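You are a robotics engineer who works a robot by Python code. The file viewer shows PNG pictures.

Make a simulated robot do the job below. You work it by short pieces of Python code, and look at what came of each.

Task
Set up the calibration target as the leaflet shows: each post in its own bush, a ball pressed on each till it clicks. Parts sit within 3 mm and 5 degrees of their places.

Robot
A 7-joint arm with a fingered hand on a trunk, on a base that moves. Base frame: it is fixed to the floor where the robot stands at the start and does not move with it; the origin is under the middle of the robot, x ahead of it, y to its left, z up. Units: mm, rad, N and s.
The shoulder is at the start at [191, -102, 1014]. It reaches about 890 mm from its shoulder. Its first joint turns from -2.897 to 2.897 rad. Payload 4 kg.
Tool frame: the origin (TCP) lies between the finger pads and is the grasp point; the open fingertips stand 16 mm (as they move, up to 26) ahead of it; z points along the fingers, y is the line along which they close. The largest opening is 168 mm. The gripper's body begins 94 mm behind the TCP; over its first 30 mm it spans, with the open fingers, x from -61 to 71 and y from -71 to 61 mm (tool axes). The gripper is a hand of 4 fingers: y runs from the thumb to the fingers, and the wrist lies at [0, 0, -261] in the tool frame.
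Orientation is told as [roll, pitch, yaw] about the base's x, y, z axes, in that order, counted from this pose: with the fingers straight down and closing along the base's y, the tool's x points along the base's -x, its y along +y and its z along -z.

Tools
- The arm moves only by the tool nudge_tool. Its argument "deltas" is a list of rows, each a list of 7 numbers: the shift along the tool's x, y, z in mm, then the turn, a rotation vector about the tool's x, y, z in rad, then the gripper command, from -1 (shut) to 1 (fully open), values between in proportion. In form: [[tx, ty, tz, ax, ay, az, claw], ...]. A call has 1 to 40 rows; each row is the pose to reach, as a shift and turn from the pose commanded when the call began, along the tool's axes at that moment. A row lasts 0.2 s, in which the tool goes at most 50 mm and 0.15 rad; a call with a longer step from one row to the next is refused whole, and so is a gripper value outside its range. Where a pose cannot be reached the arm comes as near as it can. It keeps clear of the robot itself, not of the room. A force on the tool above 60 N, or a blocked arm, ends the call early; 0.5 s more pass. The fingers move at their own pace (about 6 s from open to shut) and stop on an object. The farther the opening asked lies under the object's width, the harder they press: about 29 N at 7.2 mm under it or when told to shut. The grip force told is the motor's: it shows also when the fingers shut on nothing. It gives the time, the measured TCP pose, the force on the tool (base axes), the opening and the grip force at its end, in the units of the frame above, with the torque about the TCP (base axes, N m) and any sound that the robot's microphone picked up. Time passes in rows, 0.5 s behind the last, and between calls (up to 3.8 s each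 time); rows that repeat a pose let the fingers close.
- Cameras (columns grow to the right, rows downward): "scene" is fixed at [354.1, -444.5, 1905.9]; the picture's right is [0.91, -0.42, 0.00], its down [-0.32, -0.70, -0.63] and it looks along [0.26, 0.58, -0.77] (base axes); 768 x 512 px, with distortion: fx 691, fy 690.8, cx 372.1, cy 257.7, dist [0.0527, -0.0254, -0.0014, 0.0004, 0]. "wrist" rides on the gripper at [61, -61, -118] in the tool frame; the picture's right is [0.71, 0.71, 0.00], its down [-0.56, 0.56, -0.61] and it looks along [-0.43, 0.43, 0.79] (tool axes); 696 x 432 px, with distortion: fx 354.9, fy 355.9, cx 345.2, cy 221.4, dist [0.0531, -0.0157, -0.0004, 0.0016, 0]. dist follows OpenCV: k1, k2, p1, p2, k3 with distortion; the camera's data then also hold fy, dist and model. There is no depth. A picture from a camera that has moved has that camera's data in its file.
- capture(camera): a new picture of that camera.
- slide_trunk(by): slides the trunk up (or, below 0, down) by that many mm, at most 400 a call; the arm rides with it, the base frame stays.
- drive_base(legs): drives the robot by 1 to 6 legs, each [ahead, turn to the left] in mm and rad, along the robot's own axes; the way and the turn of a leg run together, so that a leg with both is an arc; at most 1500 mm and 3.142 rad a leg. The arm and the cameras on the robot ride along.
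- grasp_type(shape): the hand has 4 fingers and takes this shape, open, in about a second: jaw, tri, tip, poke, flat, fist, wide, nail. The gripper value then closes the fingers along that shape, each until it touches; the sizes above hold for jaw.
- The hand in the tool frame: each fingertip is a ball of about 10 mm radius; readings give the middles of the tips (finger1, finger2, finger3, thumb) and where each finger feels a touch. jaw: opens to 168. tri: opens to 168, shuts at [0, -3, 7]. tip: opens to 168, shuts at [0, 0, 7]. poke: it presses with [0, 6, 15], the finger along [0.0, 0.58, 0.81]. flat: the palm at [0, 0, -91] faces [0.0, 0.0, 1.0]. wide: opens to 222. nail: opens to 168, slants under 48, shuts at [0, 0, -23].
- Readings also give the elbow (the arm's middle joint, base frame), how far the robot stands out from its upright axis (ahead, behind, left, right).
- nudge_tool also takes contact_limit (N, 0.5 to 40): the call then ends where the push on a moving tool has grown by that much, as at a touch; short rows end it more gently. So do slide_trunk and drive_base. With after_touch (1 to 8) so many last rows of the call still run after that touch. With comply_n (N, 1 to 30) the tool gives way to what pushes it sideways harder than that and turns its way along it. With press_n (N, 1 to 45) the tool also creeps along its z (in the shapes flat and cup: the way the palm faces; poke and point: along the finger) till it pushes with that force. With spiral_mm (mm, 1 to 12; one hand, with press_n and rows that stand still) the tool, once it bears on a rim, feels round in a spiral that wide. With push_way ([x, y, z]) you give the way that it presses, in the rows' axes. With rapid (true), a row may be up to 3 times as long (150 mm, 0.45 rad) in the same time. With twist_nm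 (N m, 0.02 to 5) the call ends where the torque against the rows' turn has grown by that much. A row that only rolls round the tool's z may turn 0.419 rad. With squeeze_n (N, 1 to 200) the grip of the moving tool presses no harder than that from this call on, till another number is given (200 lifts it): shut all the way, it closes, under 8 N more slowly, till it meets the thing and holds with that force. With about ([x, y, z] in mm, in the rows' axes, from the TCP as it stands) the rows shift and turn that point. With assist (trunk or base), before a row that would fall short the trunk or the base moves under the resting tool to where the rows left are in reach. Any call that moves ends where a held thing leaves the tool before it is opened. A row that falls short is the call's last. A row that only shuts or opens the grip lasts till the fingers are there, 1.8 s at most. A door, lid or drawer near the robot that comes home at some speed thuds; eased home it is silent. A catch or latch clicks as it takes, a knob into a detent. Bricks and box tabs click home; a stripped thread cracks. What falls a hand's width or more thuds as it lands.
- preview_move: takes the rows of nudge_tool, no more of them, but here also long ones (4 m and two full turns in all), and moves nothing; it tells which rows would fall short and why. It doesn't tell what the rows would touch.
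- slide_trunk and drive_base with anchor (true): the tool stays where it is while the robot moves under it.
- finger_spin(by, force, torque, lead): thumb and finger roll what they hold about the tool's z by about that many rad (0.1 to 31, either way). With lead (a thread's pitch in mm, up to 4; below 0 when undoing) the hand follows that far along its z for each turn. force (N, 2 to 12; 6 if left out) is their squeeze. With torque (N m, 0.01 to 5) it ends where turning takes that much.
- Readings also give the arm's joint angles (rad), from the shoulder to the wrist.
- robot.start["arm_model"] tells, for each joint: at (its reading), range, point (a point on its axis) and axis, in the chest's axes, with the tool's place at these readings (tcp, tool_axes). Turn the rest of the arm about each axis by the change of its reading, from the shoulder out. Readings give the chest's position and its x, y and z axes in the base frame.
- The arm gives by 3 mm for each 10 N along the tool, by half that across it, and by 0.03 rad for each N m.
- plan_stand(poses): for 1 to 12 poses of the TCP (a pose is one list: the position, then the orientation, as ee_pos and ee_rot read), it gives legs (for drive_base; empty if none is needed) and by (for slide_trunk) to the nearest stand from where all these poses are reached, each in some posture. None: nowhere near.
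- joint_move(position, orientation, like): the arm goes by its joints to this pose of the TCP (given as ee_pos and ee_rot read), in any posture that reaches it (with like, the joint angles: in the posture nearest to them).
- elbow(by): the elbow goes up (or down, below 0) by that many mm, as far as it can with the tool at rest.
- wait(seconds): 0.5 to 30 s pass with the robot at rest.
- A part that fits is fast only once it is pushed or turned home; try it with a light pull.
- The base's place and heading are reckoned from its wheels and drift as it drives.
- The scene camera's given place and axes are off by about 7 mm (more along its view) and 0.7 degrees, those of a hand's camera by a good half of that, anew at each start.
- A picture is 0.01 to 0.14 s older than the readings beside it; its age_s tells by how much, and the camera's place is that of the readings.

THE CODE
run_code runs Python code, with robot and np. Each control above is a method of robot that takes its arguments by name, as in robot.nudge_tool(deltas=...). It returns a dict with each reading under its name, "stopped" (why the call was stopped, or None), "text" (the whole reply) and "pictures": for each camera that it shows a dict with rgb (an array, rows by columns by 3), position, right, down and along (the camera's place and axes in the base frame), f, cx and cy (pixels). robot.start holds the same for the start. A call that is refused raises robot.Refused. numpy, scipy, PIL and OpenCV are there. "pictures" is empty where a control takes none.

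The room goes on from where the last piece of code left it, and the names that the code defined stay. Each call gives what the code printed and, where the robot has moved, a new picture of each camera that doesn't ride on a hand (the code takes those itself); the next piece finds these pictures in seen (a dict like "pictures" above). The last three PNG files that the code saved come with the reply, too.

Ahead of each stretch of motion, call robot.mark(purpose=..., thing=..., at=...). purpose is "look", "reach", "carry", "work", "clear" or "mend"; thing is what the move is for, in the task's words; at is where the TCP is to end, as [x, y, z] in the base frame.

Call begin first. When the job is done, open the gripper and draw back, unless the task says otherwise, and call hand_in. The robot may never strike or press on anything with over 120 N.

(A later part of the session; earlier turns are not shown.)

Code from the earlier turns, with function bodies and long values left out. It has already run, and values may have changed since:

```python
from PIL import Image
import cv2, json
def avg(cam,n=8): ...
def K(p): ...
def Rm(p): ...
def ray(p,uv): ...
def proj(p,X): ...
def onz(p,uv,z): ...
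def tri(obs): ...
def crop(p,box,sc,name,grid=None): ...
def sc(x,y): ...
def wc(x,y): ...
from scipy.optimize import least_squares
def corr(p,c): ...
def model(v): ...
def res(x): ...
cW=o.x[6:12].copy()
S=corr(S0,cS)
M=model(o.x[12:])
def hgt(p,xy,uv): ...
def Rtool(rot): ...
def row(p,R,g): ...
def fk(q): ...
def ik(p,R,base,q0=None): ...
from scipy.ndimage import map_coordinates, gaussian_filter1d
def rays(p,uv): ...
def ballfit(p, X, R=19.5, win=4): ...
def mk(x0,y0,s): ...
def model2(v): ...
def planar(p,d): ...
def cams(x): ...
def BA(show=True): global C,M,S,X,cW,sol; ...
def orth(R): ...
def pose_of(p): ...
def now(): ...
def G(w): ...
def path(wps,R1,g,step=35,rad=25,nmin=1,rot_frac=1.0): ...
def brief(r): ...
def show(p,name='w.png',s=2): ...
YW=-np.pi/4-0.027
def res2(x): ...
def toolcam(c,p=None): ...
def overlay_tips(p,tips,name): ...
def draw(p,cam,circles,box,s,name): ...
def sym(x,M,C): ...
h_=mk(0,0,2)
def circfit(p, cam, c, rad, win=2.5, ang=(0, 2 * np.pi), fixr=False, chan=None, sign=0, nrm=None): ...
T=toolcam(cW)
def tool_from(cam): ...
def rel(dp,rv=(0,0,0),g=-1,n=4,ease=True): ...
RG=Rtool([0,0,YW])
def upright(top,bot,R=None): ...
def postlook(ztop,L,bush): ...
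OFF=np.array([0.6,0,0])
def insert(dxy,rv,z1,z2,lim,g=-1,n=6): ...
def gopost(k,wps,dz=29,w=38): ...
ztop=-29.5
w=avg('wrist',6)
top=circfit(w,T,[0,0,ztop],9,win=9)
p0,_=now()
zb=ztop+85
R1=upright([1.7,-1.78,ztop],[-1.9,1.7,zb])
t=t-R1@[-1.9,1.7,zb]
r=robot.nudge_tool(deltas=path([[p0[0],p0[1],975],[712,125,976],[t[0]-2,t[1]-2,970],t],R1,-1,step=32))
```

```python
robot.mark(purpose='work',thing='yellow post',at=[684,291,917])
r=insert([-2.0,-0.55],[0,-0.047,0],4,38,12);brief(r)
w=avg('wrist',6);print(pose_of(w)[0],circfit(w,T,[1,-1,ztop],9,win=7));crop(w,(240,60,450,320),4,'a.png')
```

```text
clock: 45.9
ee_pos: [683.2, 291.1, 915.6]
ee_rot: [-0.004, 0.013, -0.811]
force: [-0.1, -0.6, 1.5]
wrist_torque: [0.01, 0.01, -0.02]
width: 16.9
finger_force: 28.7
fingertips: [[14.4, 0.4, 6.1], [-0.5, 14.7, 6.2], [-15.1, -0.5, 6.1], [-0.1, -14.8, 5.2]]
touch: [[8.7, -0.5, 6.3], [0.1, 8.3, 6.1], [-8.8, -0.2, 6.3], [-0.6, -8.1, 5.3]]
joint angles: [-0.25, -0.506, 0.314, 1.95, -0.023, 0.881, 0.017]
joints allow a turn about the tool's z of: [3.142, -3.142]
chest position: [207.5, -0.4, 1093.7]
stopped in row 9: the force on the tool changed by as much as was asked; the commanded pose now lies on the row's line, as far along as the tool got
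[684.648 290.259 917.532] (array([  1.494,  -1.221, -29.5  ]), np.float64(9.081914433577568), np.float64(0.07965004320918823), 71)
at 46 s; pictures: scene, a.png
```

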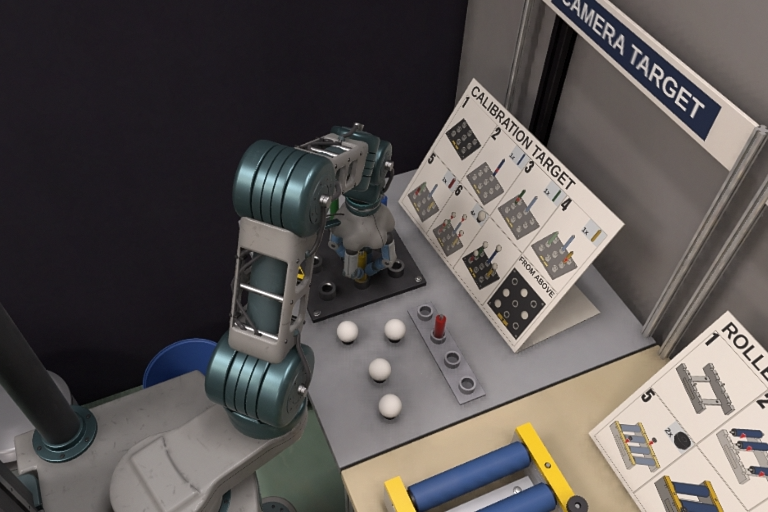

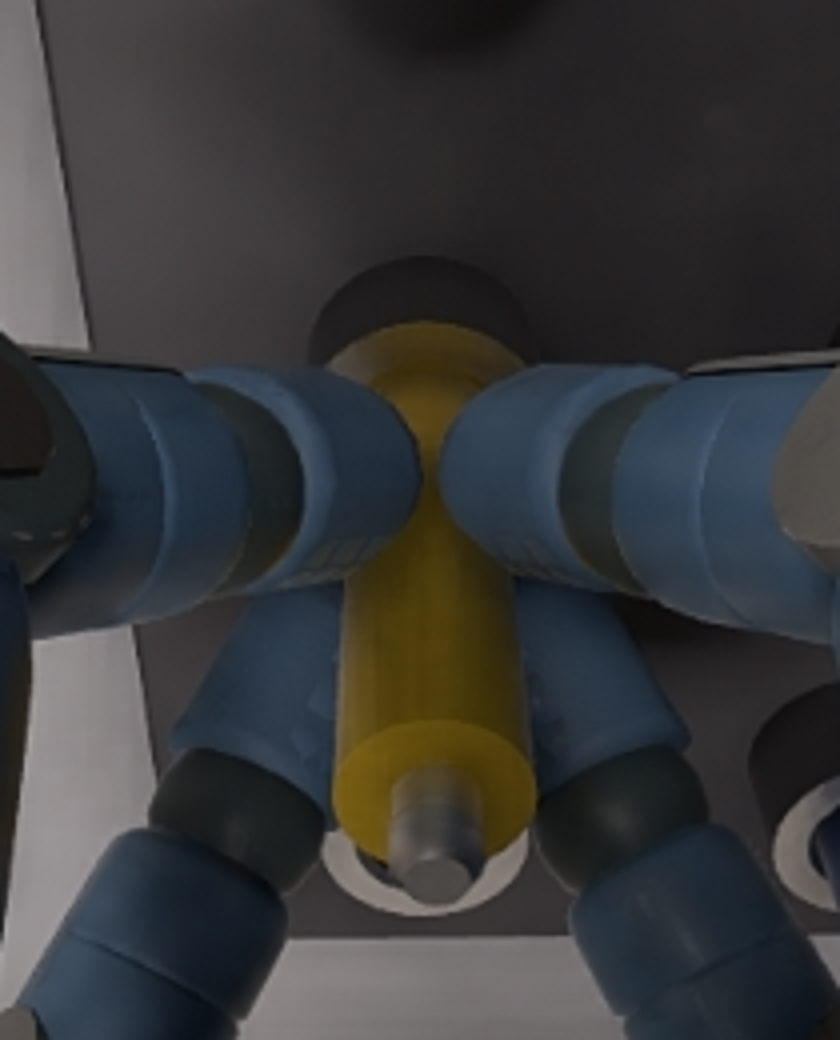

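```python
robot.mark(purpose='clear',thing='yellow post',at=[684,291,990])
r=robot.nudge_tool(deltas=[[0,0,0,0,0,0,G(36)]]);print(r['ee_pos'],r['force'],r['width'])
W16=avg('wrist',6)
p0,_=now();t=M['Tred']
W17=gopost('red',[[p0[0],p0[1],996],[t[0],t[1],975]],dz=9,w=36)
```

```text
[683.0, 289.5, 916.0] [-0.1, 0.1, 0.2] 37.4
clock: 50.0
ee_pos: [757.8, 123.5, 904.3]
ee_rot: [-0.004, 0.005, -0.81]
force: [-0.5, 1.0, -0.7]
wrist_torque: [0.0, 0.03, 0.03]
width: 37.3
finger_force: 0.1
fingertips: [[26.6, -0.7, 6.5], [0.3, 28.4, 6.7], [-28.7, -0.3, 6.2], [-0.6, -26.1, 6.2]]
joint angles: [0.04, -0.415, 0.318, 1.995, -0.005, 0.834, -0.379]
joints allow a turn about the tool's z of: [3.665, -2.793]
chest position: [207.5, -0.5, 1093.8]
[757.017 124.243 904.602]
(array([  1.179,   1.829, -11.315]), np.float64(8.974210945598706), np.float64(0.0831445518391627), 54)
at 50 s; pictures: scene, a.png, w.png
```

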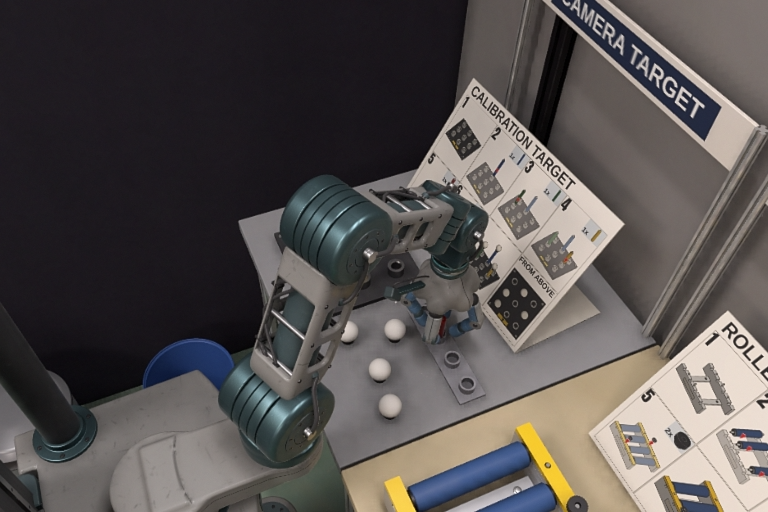

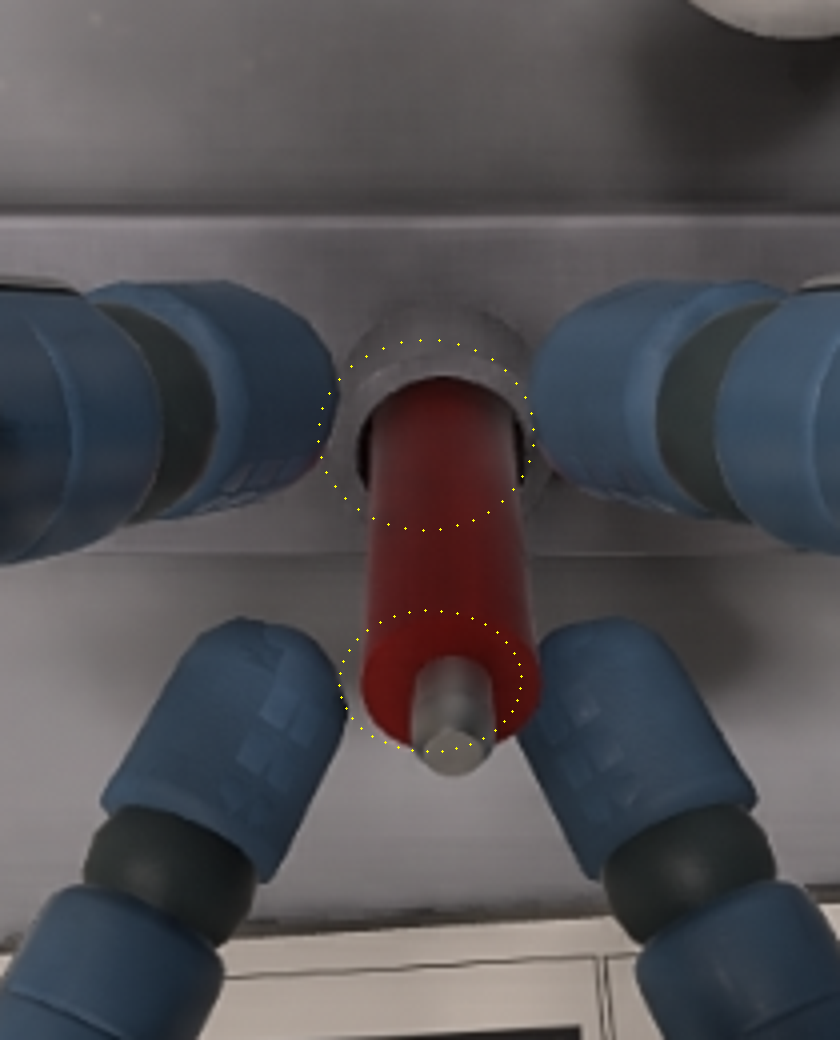

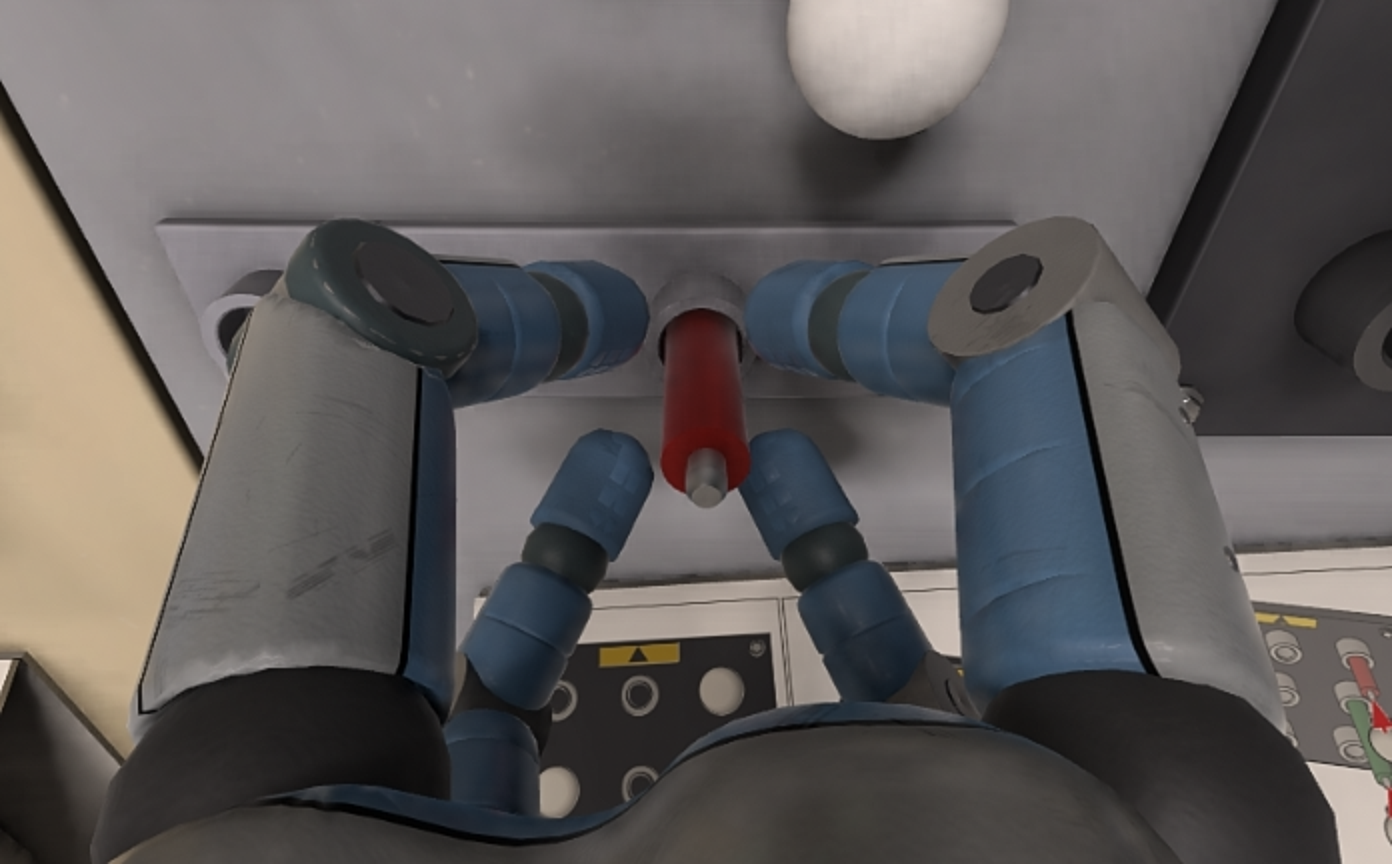

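```python
r=robot.nudge_tool(deltas=[[0.5,2.2,0,0,0,0,G(28)]])
r=robot.nudge_tool(deltas=[[0,0,0,0,0,0,-1]]);brief(r)
ztop=-11.4
w=avg('wrist',6);top=circfit(w,T,[0,0,ztop],9,win=7);print(top,pose_of(w)[0])
draw(w,T,[([0,0,ztop],9,(255,255,0)),([0,0,36.8],13.5,(255,255,0))],(240,60,450,320),4,'a.png')
```

```text
clock: 51.3
ee_pos: [759.5, 125.7, 904.4]
ee_rot: [-0.004, 0.005, -0.81]
force: [-0.8, 0.3, 0.3]
mean force: [0.1, 0.25, 0.19]
wrist_torque: [0.03, 0.01, 0.03]
width: 28.7
finger_force: 29.3
fingertips: [[15.0, 0.0, 3.0], [0.8, 13.9, 2.4], [-14.8, -0.1, 3.4], [-0.2, -16.9, 2.7]]
touch: [[9.6, -1.1, 3.3], [0.0, 7.2, 2.1], [-9.5, -0.8, 2.3], [-0.5, -9.9, 2.4]]
joint angles: [0.037, -0.414, 0.325, 1.983, -0.005, 0.838, -0.375]
joints allow a turn about the tool's z of: [3.665, -2.793]
chest position: [207.5, -0.5, 1093.8]
(array([  0.557,  -2.508, -11.4  ]), np.float64(9.082237956320402), np.float64(0.06797817087285374), 66) [758.837 125.796 905.26 ]
at 51 s; pictures: scene, a.png
```

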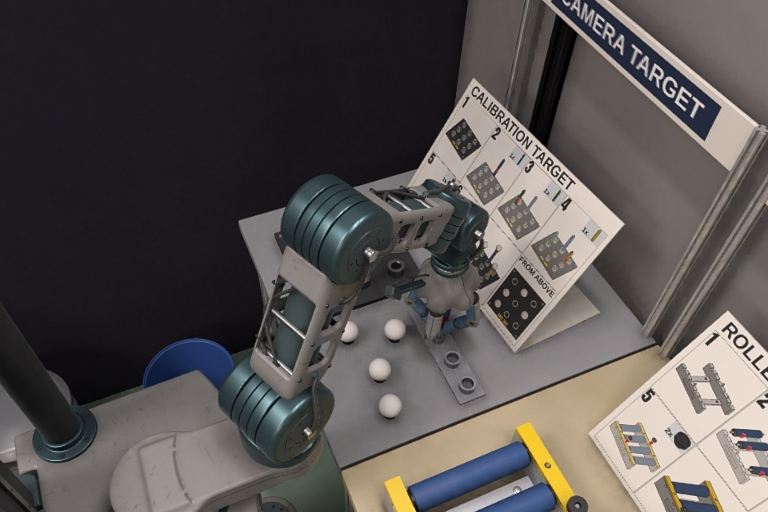

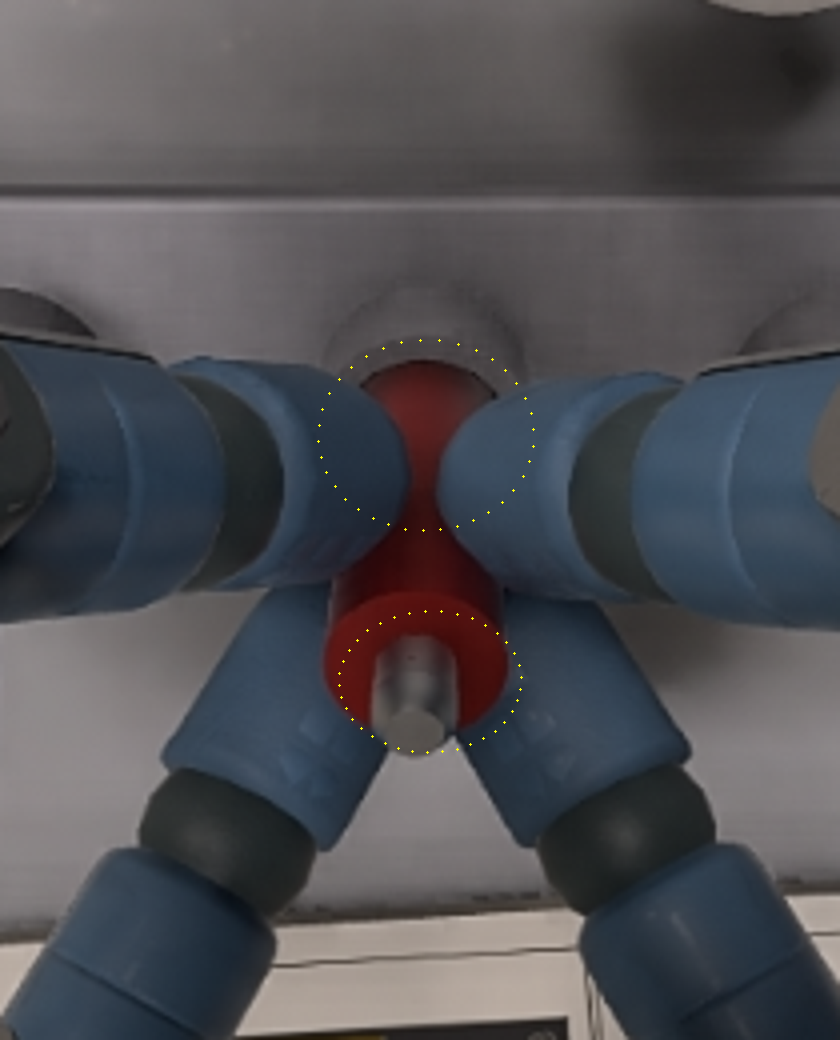

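```python
p0,_=now();zb=ztop+60
R1=upright([0.4,-2.3,ztop],[0,-0.2,zb]);t=M['FL']+OFF;t[2]=887;t=t-R1@[0,-.2,zb]
robot.mark(purpose='carry',thing='red post',at=t.tolist())
r=robot.nudge_tool(deltas=path([[p0[0],p0[1],972],[615,245,980],[608,350,980],[t[0],t[1],978],t],R1,-1,step=32));brief(r)
W18,S18=postlook(ztop,60,'FL')
```

```text
clock: 55.8
ee_pos: [617.7, 432.2, 934.6]
ee_rot: [-0.03, 0.004, -0.812]
force: [-0.3, 0.0, 0.0]
wrist_torque: [0.03, 0.04, 0.02]
width: 28.5
finger_force: 29.3
fingertips: [[15.0, 0.0, 3.0], [0.8, 13.9, 2.4], [-14.8, -0.1, 3.4], [-0.2, -16.9, 2.7]]
touch: [[9.0, -0.8, 3.6], [0.2, 7.9, 2.8], [-9.3, -1.3, 2.8], [0.0, -10.7, 2.9]]
joint angles: [-0.555, -0.456, 0.454, 1.665, -0.023, 1.051, 0.274]
joints allow a turn about the tool's z of: [2.967, -3.316]
chest position: [207.4, -0.4, 1093.8]
top (array([  0.587,  -2.552, -11.4  ]), np.float64(9.090608302101588), np.float64(0.08667535350569189), 65)
bot (array([ 0.355, -0.97 , 46.6  ]), 9, np.float64(0.05237200217215676), 72)
bush (array([615.818, 433.203, 881.643]), np.float64(15.95803598949648), np.float64(0.04636275192413386), 37)
tcp [616.261 432.706 936.649] top [614.288 431.577 948.123] bottom [614.152 431.491 890.101]
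at 56 s; pictures: scene, a.png, b.png, w.png
```

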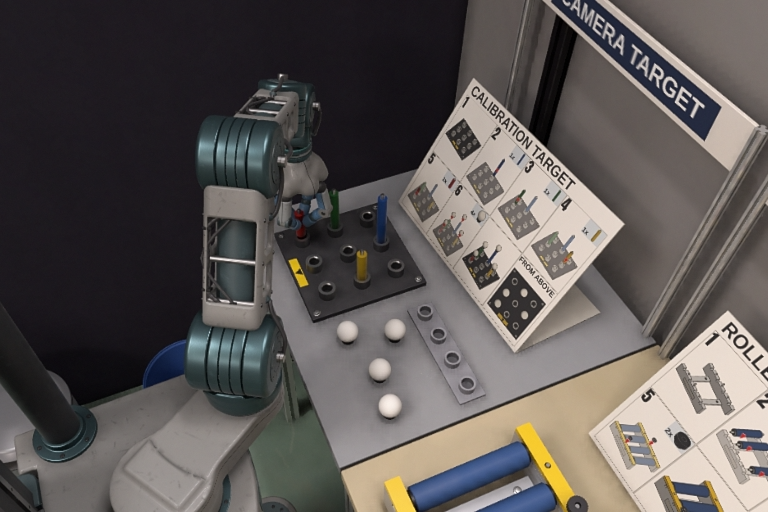

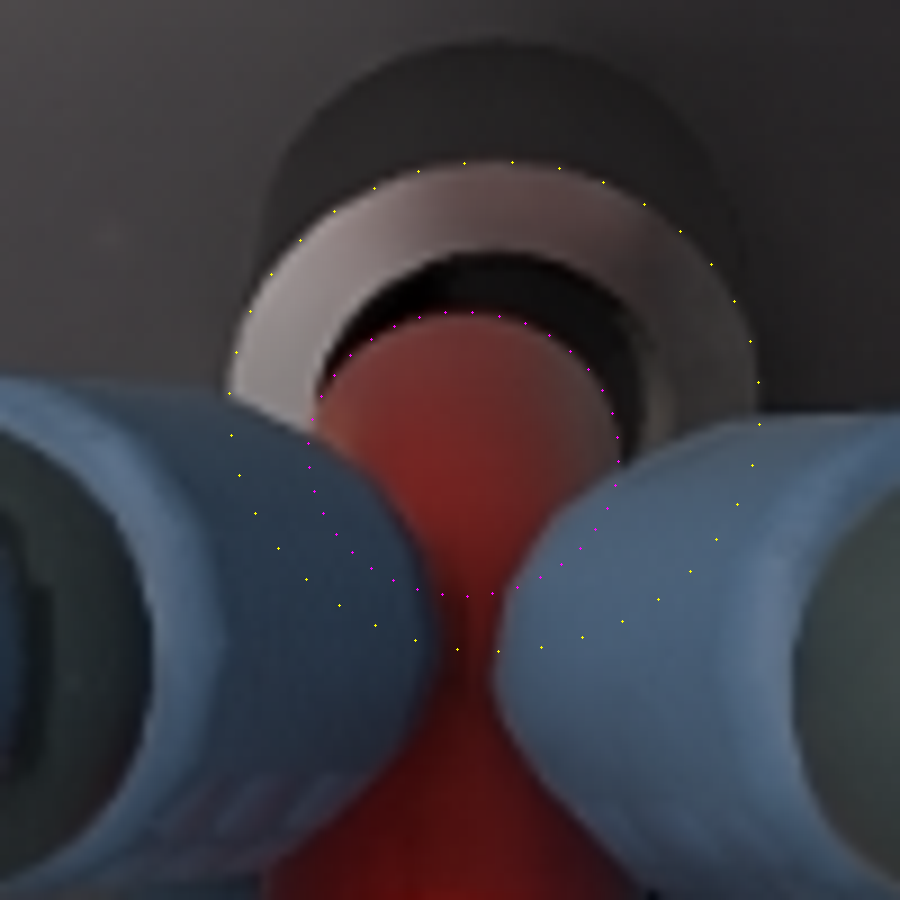

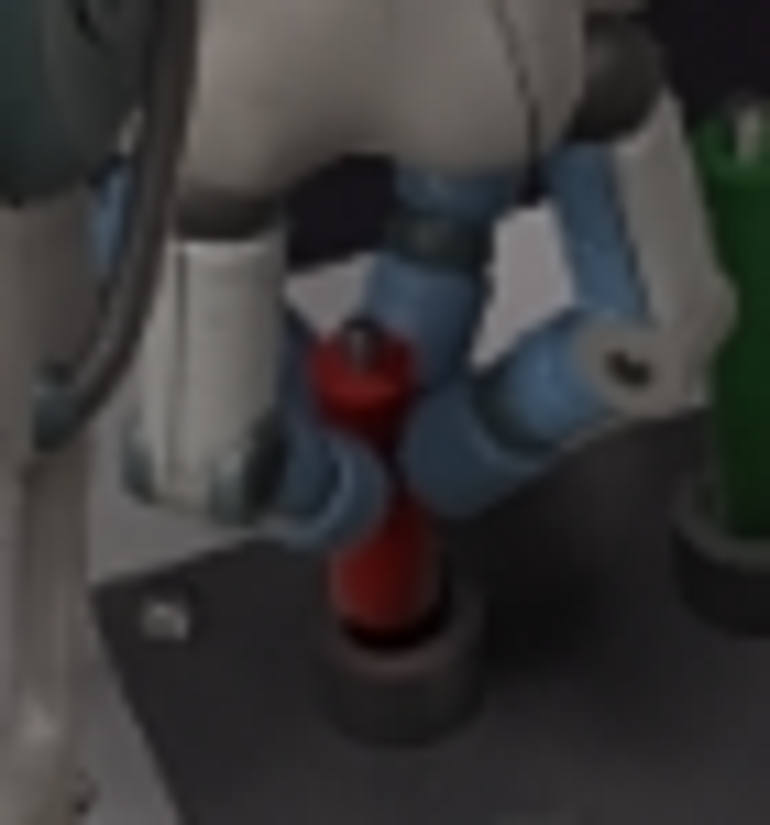

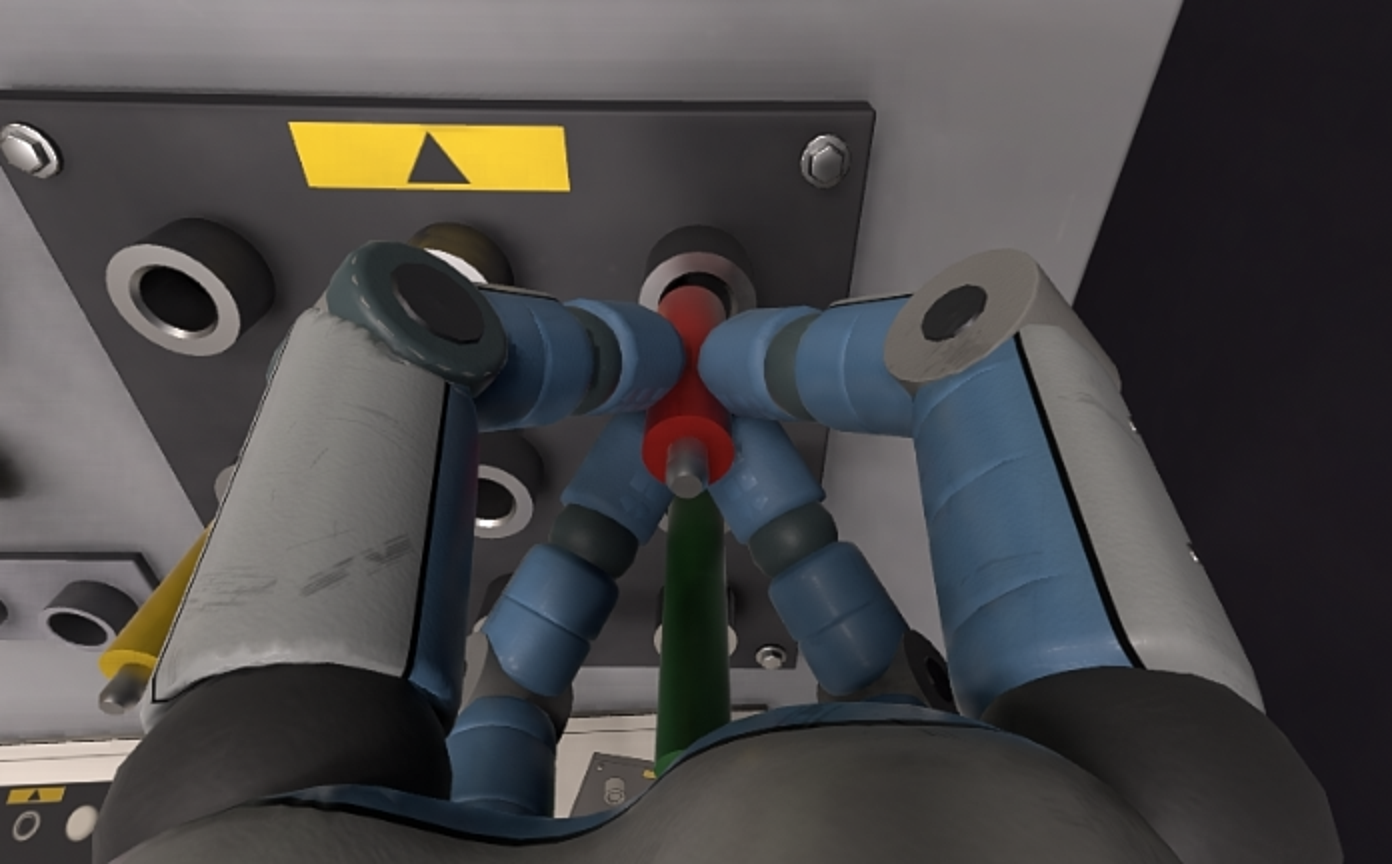

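```python
robot.mark(purpose='work',thing='red post',at=[619,434,910])
r=insert([2.0,1.7],[0,0,0],3.5,37,12);brief(r)
w=avg('wrist',6);print(pose_of(w)[0],circfit(w,T,[.6,-2.5,ztop],9,win=7));crop(w,(240,60,450,320),4,'a.png')
```

```text
clock: 58.4
ee_pos: [620.3, 433.7, 908.7]
ee_rot: [-0.03, 0.003, -0.812]
force: [-2.4, -0.8, 2.8]
wrist_torque: [-0.06, 0.09, 0.0]
width: 29.0
finger_force: 29.2
fingertips: [[15.0, 0.0, 3.0], [0.4, 13.1, 1.9], [-14.8, -0.1, 3.4], [-0.2, -16.9, 2.7]]
touch: [[8.9, -1.2, 3.8], [-0.2, 6.5, 2.1], [-9.7, -1.3, 2.6], [0.2, -11.3, 2.5]]
joint angles: [-0.553, -0.454, 0.511, 1.674, -0.021, 0.986, 0.269]
joints allow a turn about the tool's z of: [2.967, -3.316]
chest position: [207.1, -0.6, 1093.8]
stopped in row 9: the force on the tool changed by as much as was asked; the commanded pose now lies on the row's line, as far along as the tool got
[618.692 434.427 908.894] (array([  0.417,  -2.301, -11.4  ]), np.float64(9.093270932973098), np.float64(0.07102058490608876), 65)
at 58 s; pictures: scene, a.png
```

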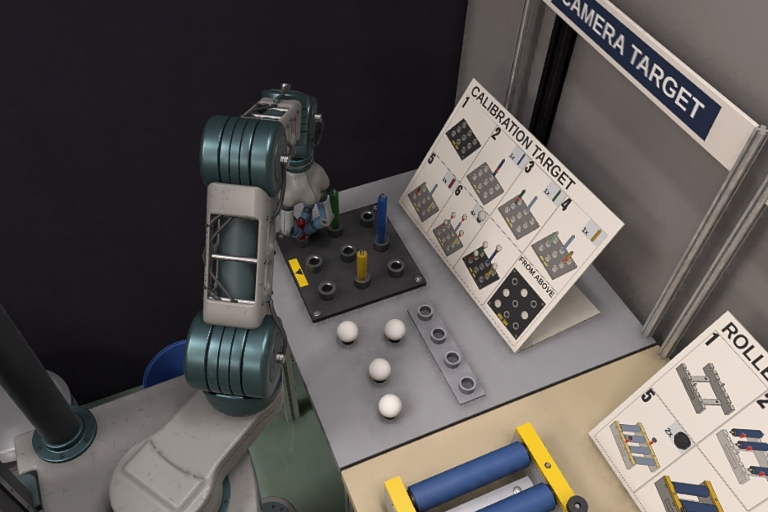

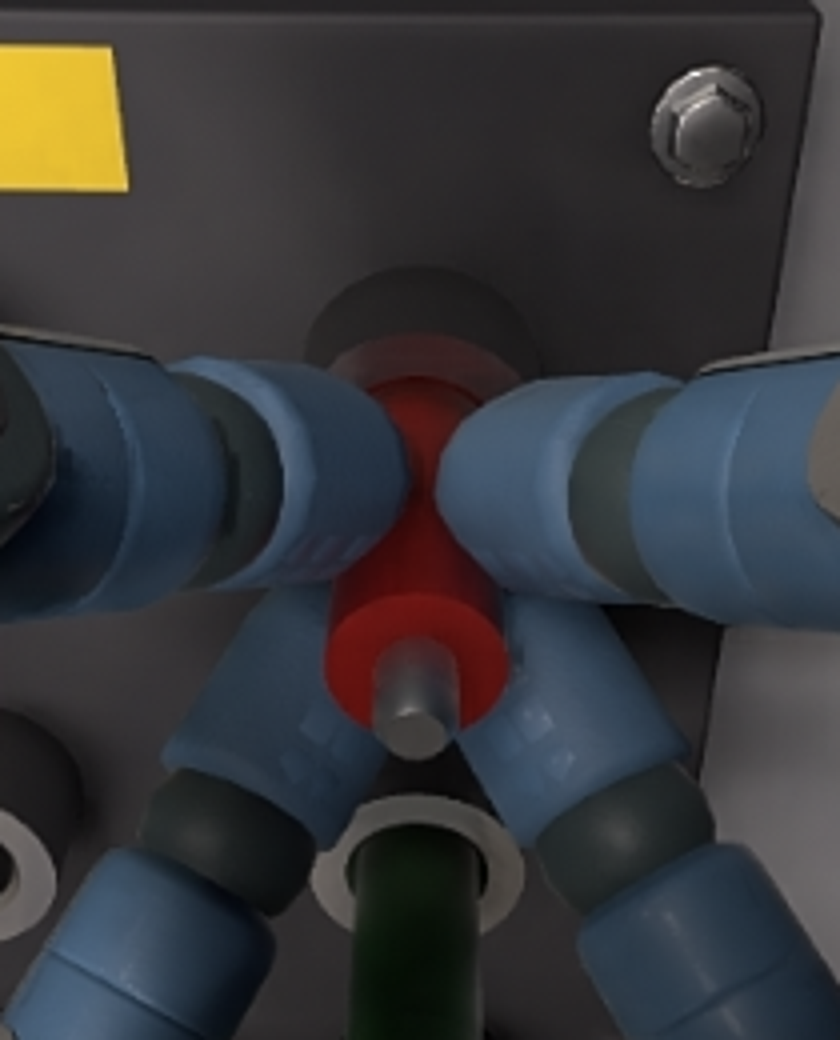

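```python
robot.mark(purpose='clear',thing='red post',at=[618,433,985])
r=robot.nudge_tool(deltas=[[0,0,0,0,0,0,G(44)]]);print(r['ee_pos'],r['force'],r['width'],r['fingertips'])
W19=avg('wrist',6);assert r['finger_force']<3
def ballin(w,guess):
    c=toolcam(cW,w);uv,al,e,n=ballfit(c,np.array(guess,float),18.2,win=9);d=ray(c,uv)
    return c['position']+d*18/np.sin(al),onz(c,uv,guess[2]),e,n
def goball(k,wps,w=54):
    t=M['ball'+k];robot.mark(purpose='reach',thing='ball',at=[float(t[0]),float(t[1]),886.])
    r=robot.nudge_tool(deltas=path(wps+[[t[0]+.8,t[1],886.5]],RG,G(w),step=34,rad=22));brief(r)
    w=avg('wrist',6);p,R=pose_of(w);print(p)
    print(ballin(w,[0,0,p[2]-t[2]]));crop(w,(240,60,450,320),4,'a.png');show(w);return w
p0,_=now();t=M['ballA']
W20=goball('A',[[p0[0]-1.5,p0[1],988],[t[0],t[1],965]])
```

```text
[620.4, 433.9, 908.6] [-1.2, 1.1, 0.6] 44.0 [[31.1, 0.4, 5.7], [-0.1, 30.3, 7.2], [-31.2, -0.1, 6.9], [-0.7, -31.2, 5.9]]
clock: 63.9
ee_pos: [611.7, 189.8, 884.4]
ee_rot: [-0.006, -0.001, -0.814]
force: [-0.4, -0.2, 0.6]
wrist_torque: [0.02, -0.01, -0.01]
width: 54.2
finger_force: 0.0
fingertips: [[36.2, -0.1, 6.9], [-0.5, 35.5, 6.4], [-36.4, -0.7, 7.3], [-0.7, -36.1, 6.7]]
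joint angles: [-0.171, -0.557, 0.042, 2.463, 0.0, 0.644, -0.03]
joints allow a turn about the tool's z of: [3.491, -3.142]
chest position: [207.4, -0.5, 1093.8]
[611.888 191.476 886.567]
Traceback (most recent call last):
  File "code39", line 12, in goball
    print(ballin(w,[0,0,p[2]-t[2]]));crop(w,(240,60,450,320),4,'a.png');show(w);return w
          ~~~~~~^^^^^^^^^^^^^^^^^^^
  File "code39", line 6, in ballin
    c=toolcam(cW,w);uv,al,e,n=ballfit(c,np.array(guess,float),18.2,win=9);d=ray(c,uv)
                              ~~~~~~~^^^^^^^^^^^^^^^^^^^^^^^^^^^^^^^^^^^^
  File "code11", line 21, in ballfit
    Rr=rays(p,pts)
  File "code11", line 4, in rays
    n=cv2.undistortPoints(np.array(uv,float).reshape(-1,1,2),K(p),np.array(p['dist']))[:,0]
      ~~~~~~~~~~~~~~~~~~~^^^^^^^^^^^^^^^^^^^^^^^^^^^^^^^^^^^^^^^^^^^^^^^^^^^^^^^^^^^^^
cv2.error: OpenCV(4.12.0) /io/opencv/modules/calib3d/src/undistort.dispatch.cpp:347: error: (-215:Assertion failed) CV_IS_MAT(_src) && CV_IS_MAT(_dst) && (_src->rows == 1 || _src->cols == 1) && (_dst->rows == 1 || _dst->cols == 1) && _src->cols + _src->rows - 1 == _dst->rows + _dst->cols - 1 && (CV_MAT_TYPE(_src->type) == CV_32FC2 || CV_MAT_TYPE(_src->type) == CV_64FC2) && (CV_MAT_TYPE(_dst->type) == CV_32FC2 || CV_MAT_TYPE(_dst->type) == CV_64FC2) in function 'cvUndistortPointsInternal'
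at 64 s; pictures: scene
```

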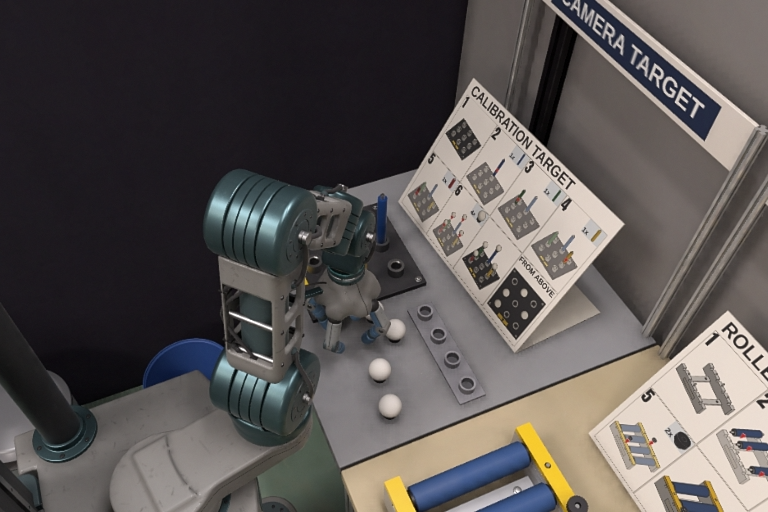

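```python
W20=avg('wrist',8);show(W20);crop(W20,(240,60,450,320),4,'a.png');show(W19,'b.png')
```

```text
at 64 s; pictures: w.png, a.png, b.png
```

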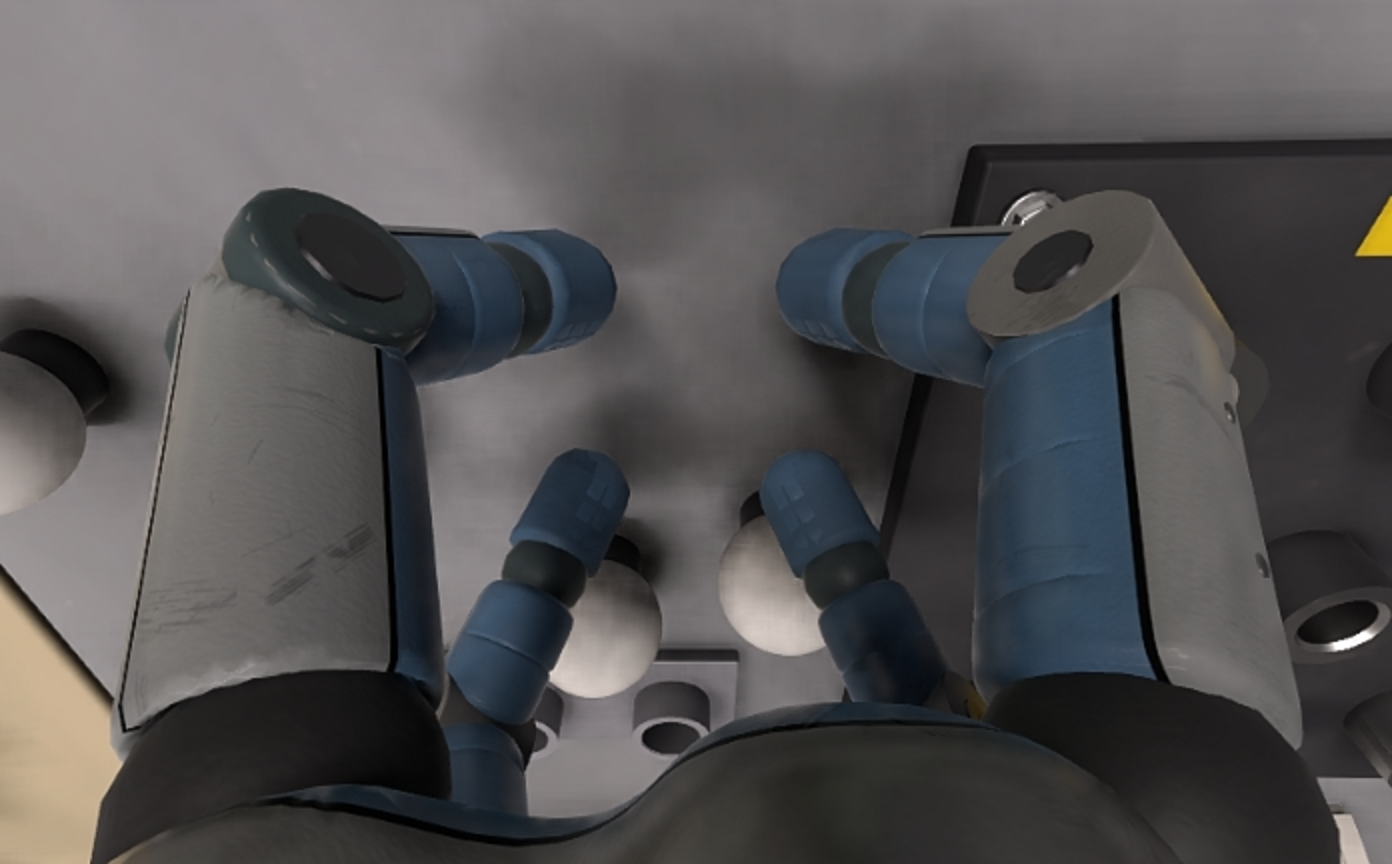

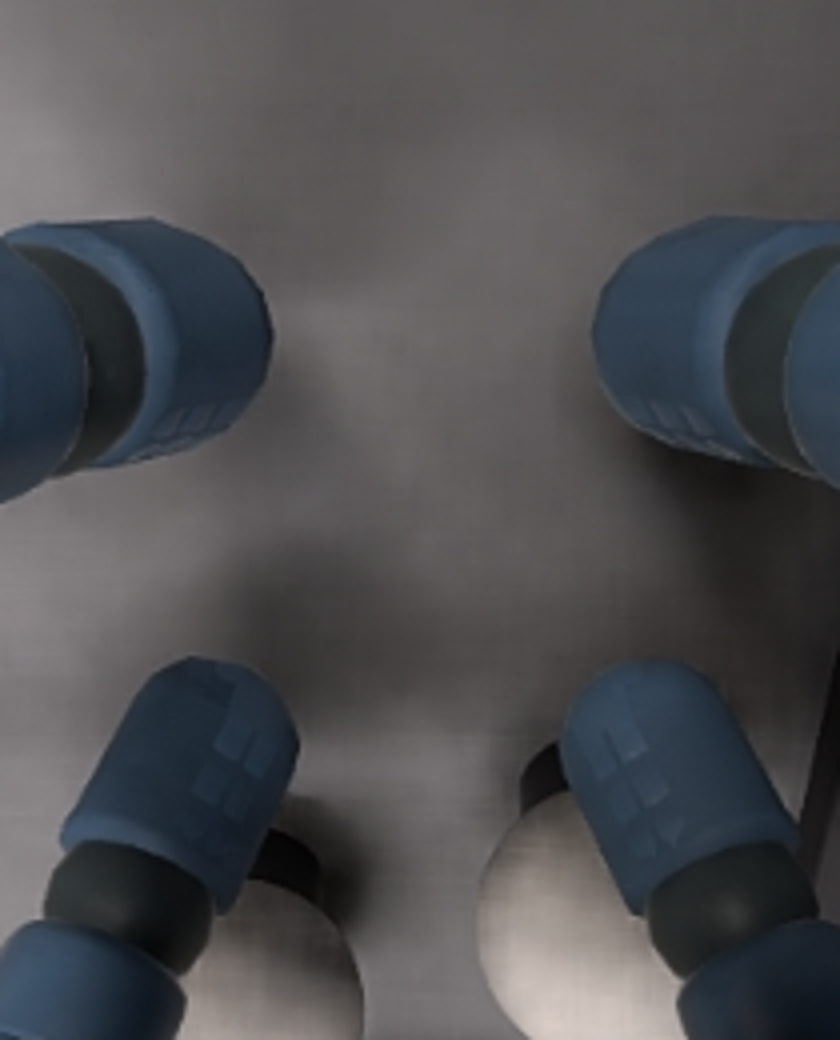

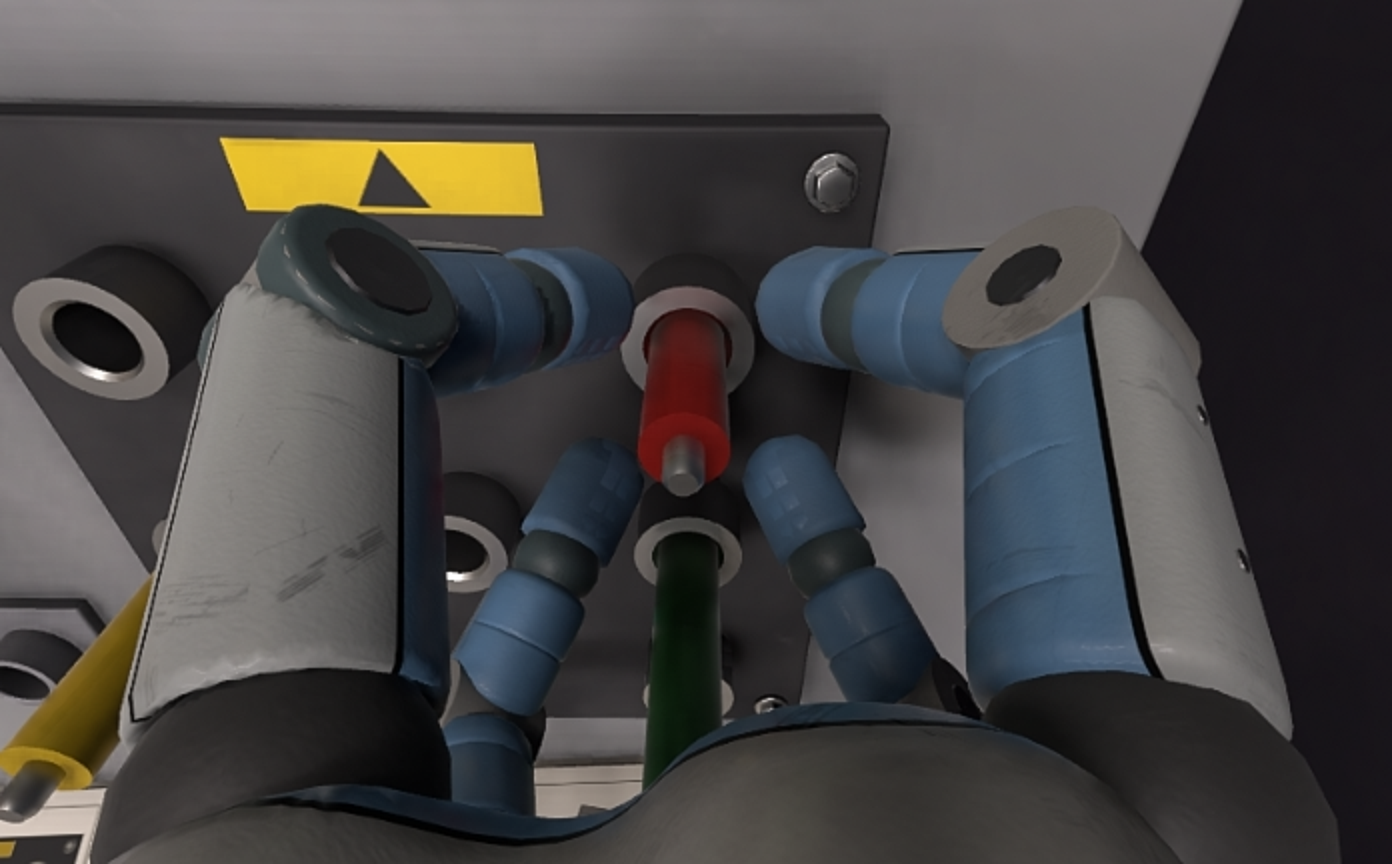

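```python
c=corr(W20,cW)
def sphfit(cam,pts):
    Rr=rays(cam,pts);v=np.linalg.lstsq(Rr,np.ones(len(Rr)),rcond=None)[0];al=np.arccos(1/np.linalg.norm(v));return v/np.linalg.norm(v),al
def ballfit2(p,X,win=5,R=18.2,keep=None):
    rgb=p['rgb'].astype(float);g=rgb.mean(2)
    from scipy.ndimage import binary_dilation
    blue=binary_dilation((rgb[:,:,2]-rgb[:,:,0])>9,iterations=2)
    d=X-p['position'];D=np.linalg.norm(d);d=d/D;al=np.arcsin(R/D)
    for it in range(4):
        e1=np.cross(d,p['down']);e1/=np.linalg.norm(e1);e2=np.cross(d,e1);th=np.linspace(0,2*np.pi,180,endpoint=False)
        U=proj(p,p['position']+300*(np.cos(al)*d+np.sin(al)*(np.outer(np.cos(th),e1)+np.outer(np.sin(th),e2))));c0=proj(p,p['position']+300*d)[0];pts=[];t=np.arange(-win,win+.01,.1)
        for u in U:
            n=(u-c0)/np.linalg.norm(u-c0);q=u+np.outer(t,n)
            if q.min()<1 or q[:,0].max()>g.shape[1]-2 or q[:,1].max()>g.shape[0]-2: continue
            gr=abs(gaussian_filter1d(map_coordinates(g,[q[:,1],q[:,0]],order=1),5,order=1,mode='nearest')*10);i=gr.argmax()
            if 2<i<len(t)-3 and gr[i]>4 and not blue[int(round(q[i,1]-4*n[1])),int(round(q[i,0]-4*n[0]))]: pts.append(q[i])
        Rr=rays(p,pts);f=lambda v:(np.arccos(np.clip(Rr@((d+v[0]*e1+v[1]*e2)/np.linalg.norm(d+v[0]*e1+v[1]*e2)),-1,1))-v[2])*p['f']
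        s_=least_squares(f,[0,0,al],loss='soft_l1' if it==0 else 'cauchy',f_scale=.3);d=d+s_.x[0]*e1+s_.x[1]*e2;d/=np.linalg.norm(d);al=s_.x[2];win=max(2,win*.6)
    Q=p['position']+d*(X[2]-p['position'][2])/d[2]
    return Q,np.linalg.norm(Q-p['position'])*np.sin(al),np.median(abs(s_.fun)),len(pts),U
im=np.array(Image.fromarray(W20['rgb']).resize((696*3,432*3),Image.BICUBIC))
for k,g_ in (('A',onz(c,h_(790,583),877)),('B',M['ballB']),('C',M['ballC'])):
    f=ballfit2(c,g_);print(k,g_,f[:4])
    if k=='A': A_new=f[0]
    for u_ in f[4][::3]: cv2.circle(im,tuple(((u_+.5)*3).astype(int).tolist()),1,(255,255,0),-1)
Image.fromarray(im[450:1150,0:1500]).save('a.png')
s=avg('scene',6);Sn=dict(S);Sn['rgb']=s['rgb']
for k in 'CD': print(k,M['ball'+k],onz(S,ballfit(Sn,M['ball'+k],18.5)[0],877))
print(now()[0])
```

```text
A [671.707 216.334 877.   ] (array([671.179, 215.649, 877.   ]), np.float64(18.94713805585714), np.float64(0.17644519426024594), 96)
B [688.883 160.555 876.973] (array([688.878, 161.869, 876.973]), np.float64(18.949357215503213), np.float64(0.09736656329590271), 121)
C [630.27   97.819 876.973] (array([629.402,  96.942, 876.973]), np.float64(19.129265969598812), np.float64(0.3377669137834558), 48)
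C [630.27   97.819 876.973] [630.472  97.88  877.   ]
D [617.014  29.585 876.973] [617.24   29.496 877.   ]
[611.888 191.476 886.567]
at 64 s; pictures: a.png
```

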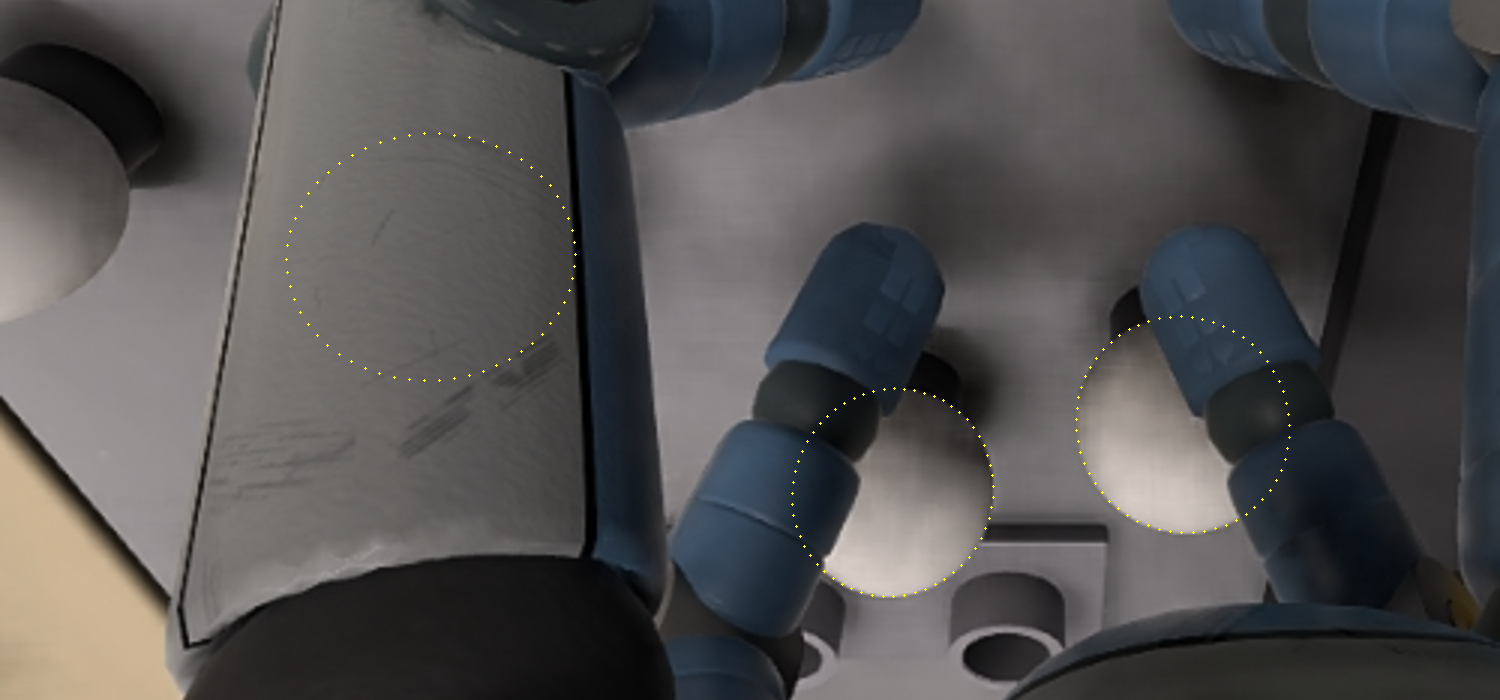

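```python
M['ballA']=np.array([671.2,215.0,877.])
def goball(k,wps,w=52,R1=None,rot_frac=0.7,purpose='reach'):
    t=M['ball'+k];robot.mark(purpose=purpose,thing='ball',at=[float(t[0]),float(t[1]),886.])
    r=robot.nudge_tool(deltas=path(wps+[[t[0]+.8,t[1]+.5,886.5]],RG if R1 is None else R1,G(w),step=34,rad=18,rot_frac=rot_frac));brief(r)
    w=avg('wrist',6);p,R=pose_of(w);print(p);show(w);crop(w,(240,60,450,320),4,'a.png')
    try: print(ballfit2(toolcam(cW,w),np.array([0,0,p[2]-t[2]]),win=10,R=19)[:4])
    except Exception as e: print('no fit')
    return w
p0,_=now();t=M['ballB']
W21=goball('B',[[p0[0],p0[1],940],[t[0],t[1],940]],R1=Rtool([0,0,YW+0.345]))
```

```text
clock: 66.0
ee_pos: [691.1, 160.1, 884.6]
ee_rot: [-0.001, -0.002, -0.467]
force: [-0.2, -0.7, -0.3]
wrist_torque: [0.01, -0.01, -0.03]
width: 51.0
finger_force: 0.1
fingertips: [[35.2, -0.4, 6.7], [0.5, 34.6, 6.5], [-35.1, -0.2, 7.8], [0.2, -35.2, 7.6]]
joint angles: [-0.012, -0.541, 0.216, 2.227, 0.003, 0.698, -0.548]
joints allow a turn about the tool's z of: [3.84, -2.618]
chest position: [207.4, -0.5, 1093.8]
[690.07  160.447 886.415]
(array([ 1.61 , -1.43 ,  9.442]), np.float64(18.766838491893832), np.float64(0.14622405751786377), 179)
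at 66 s; pictures: scene, w.png, a.png
```

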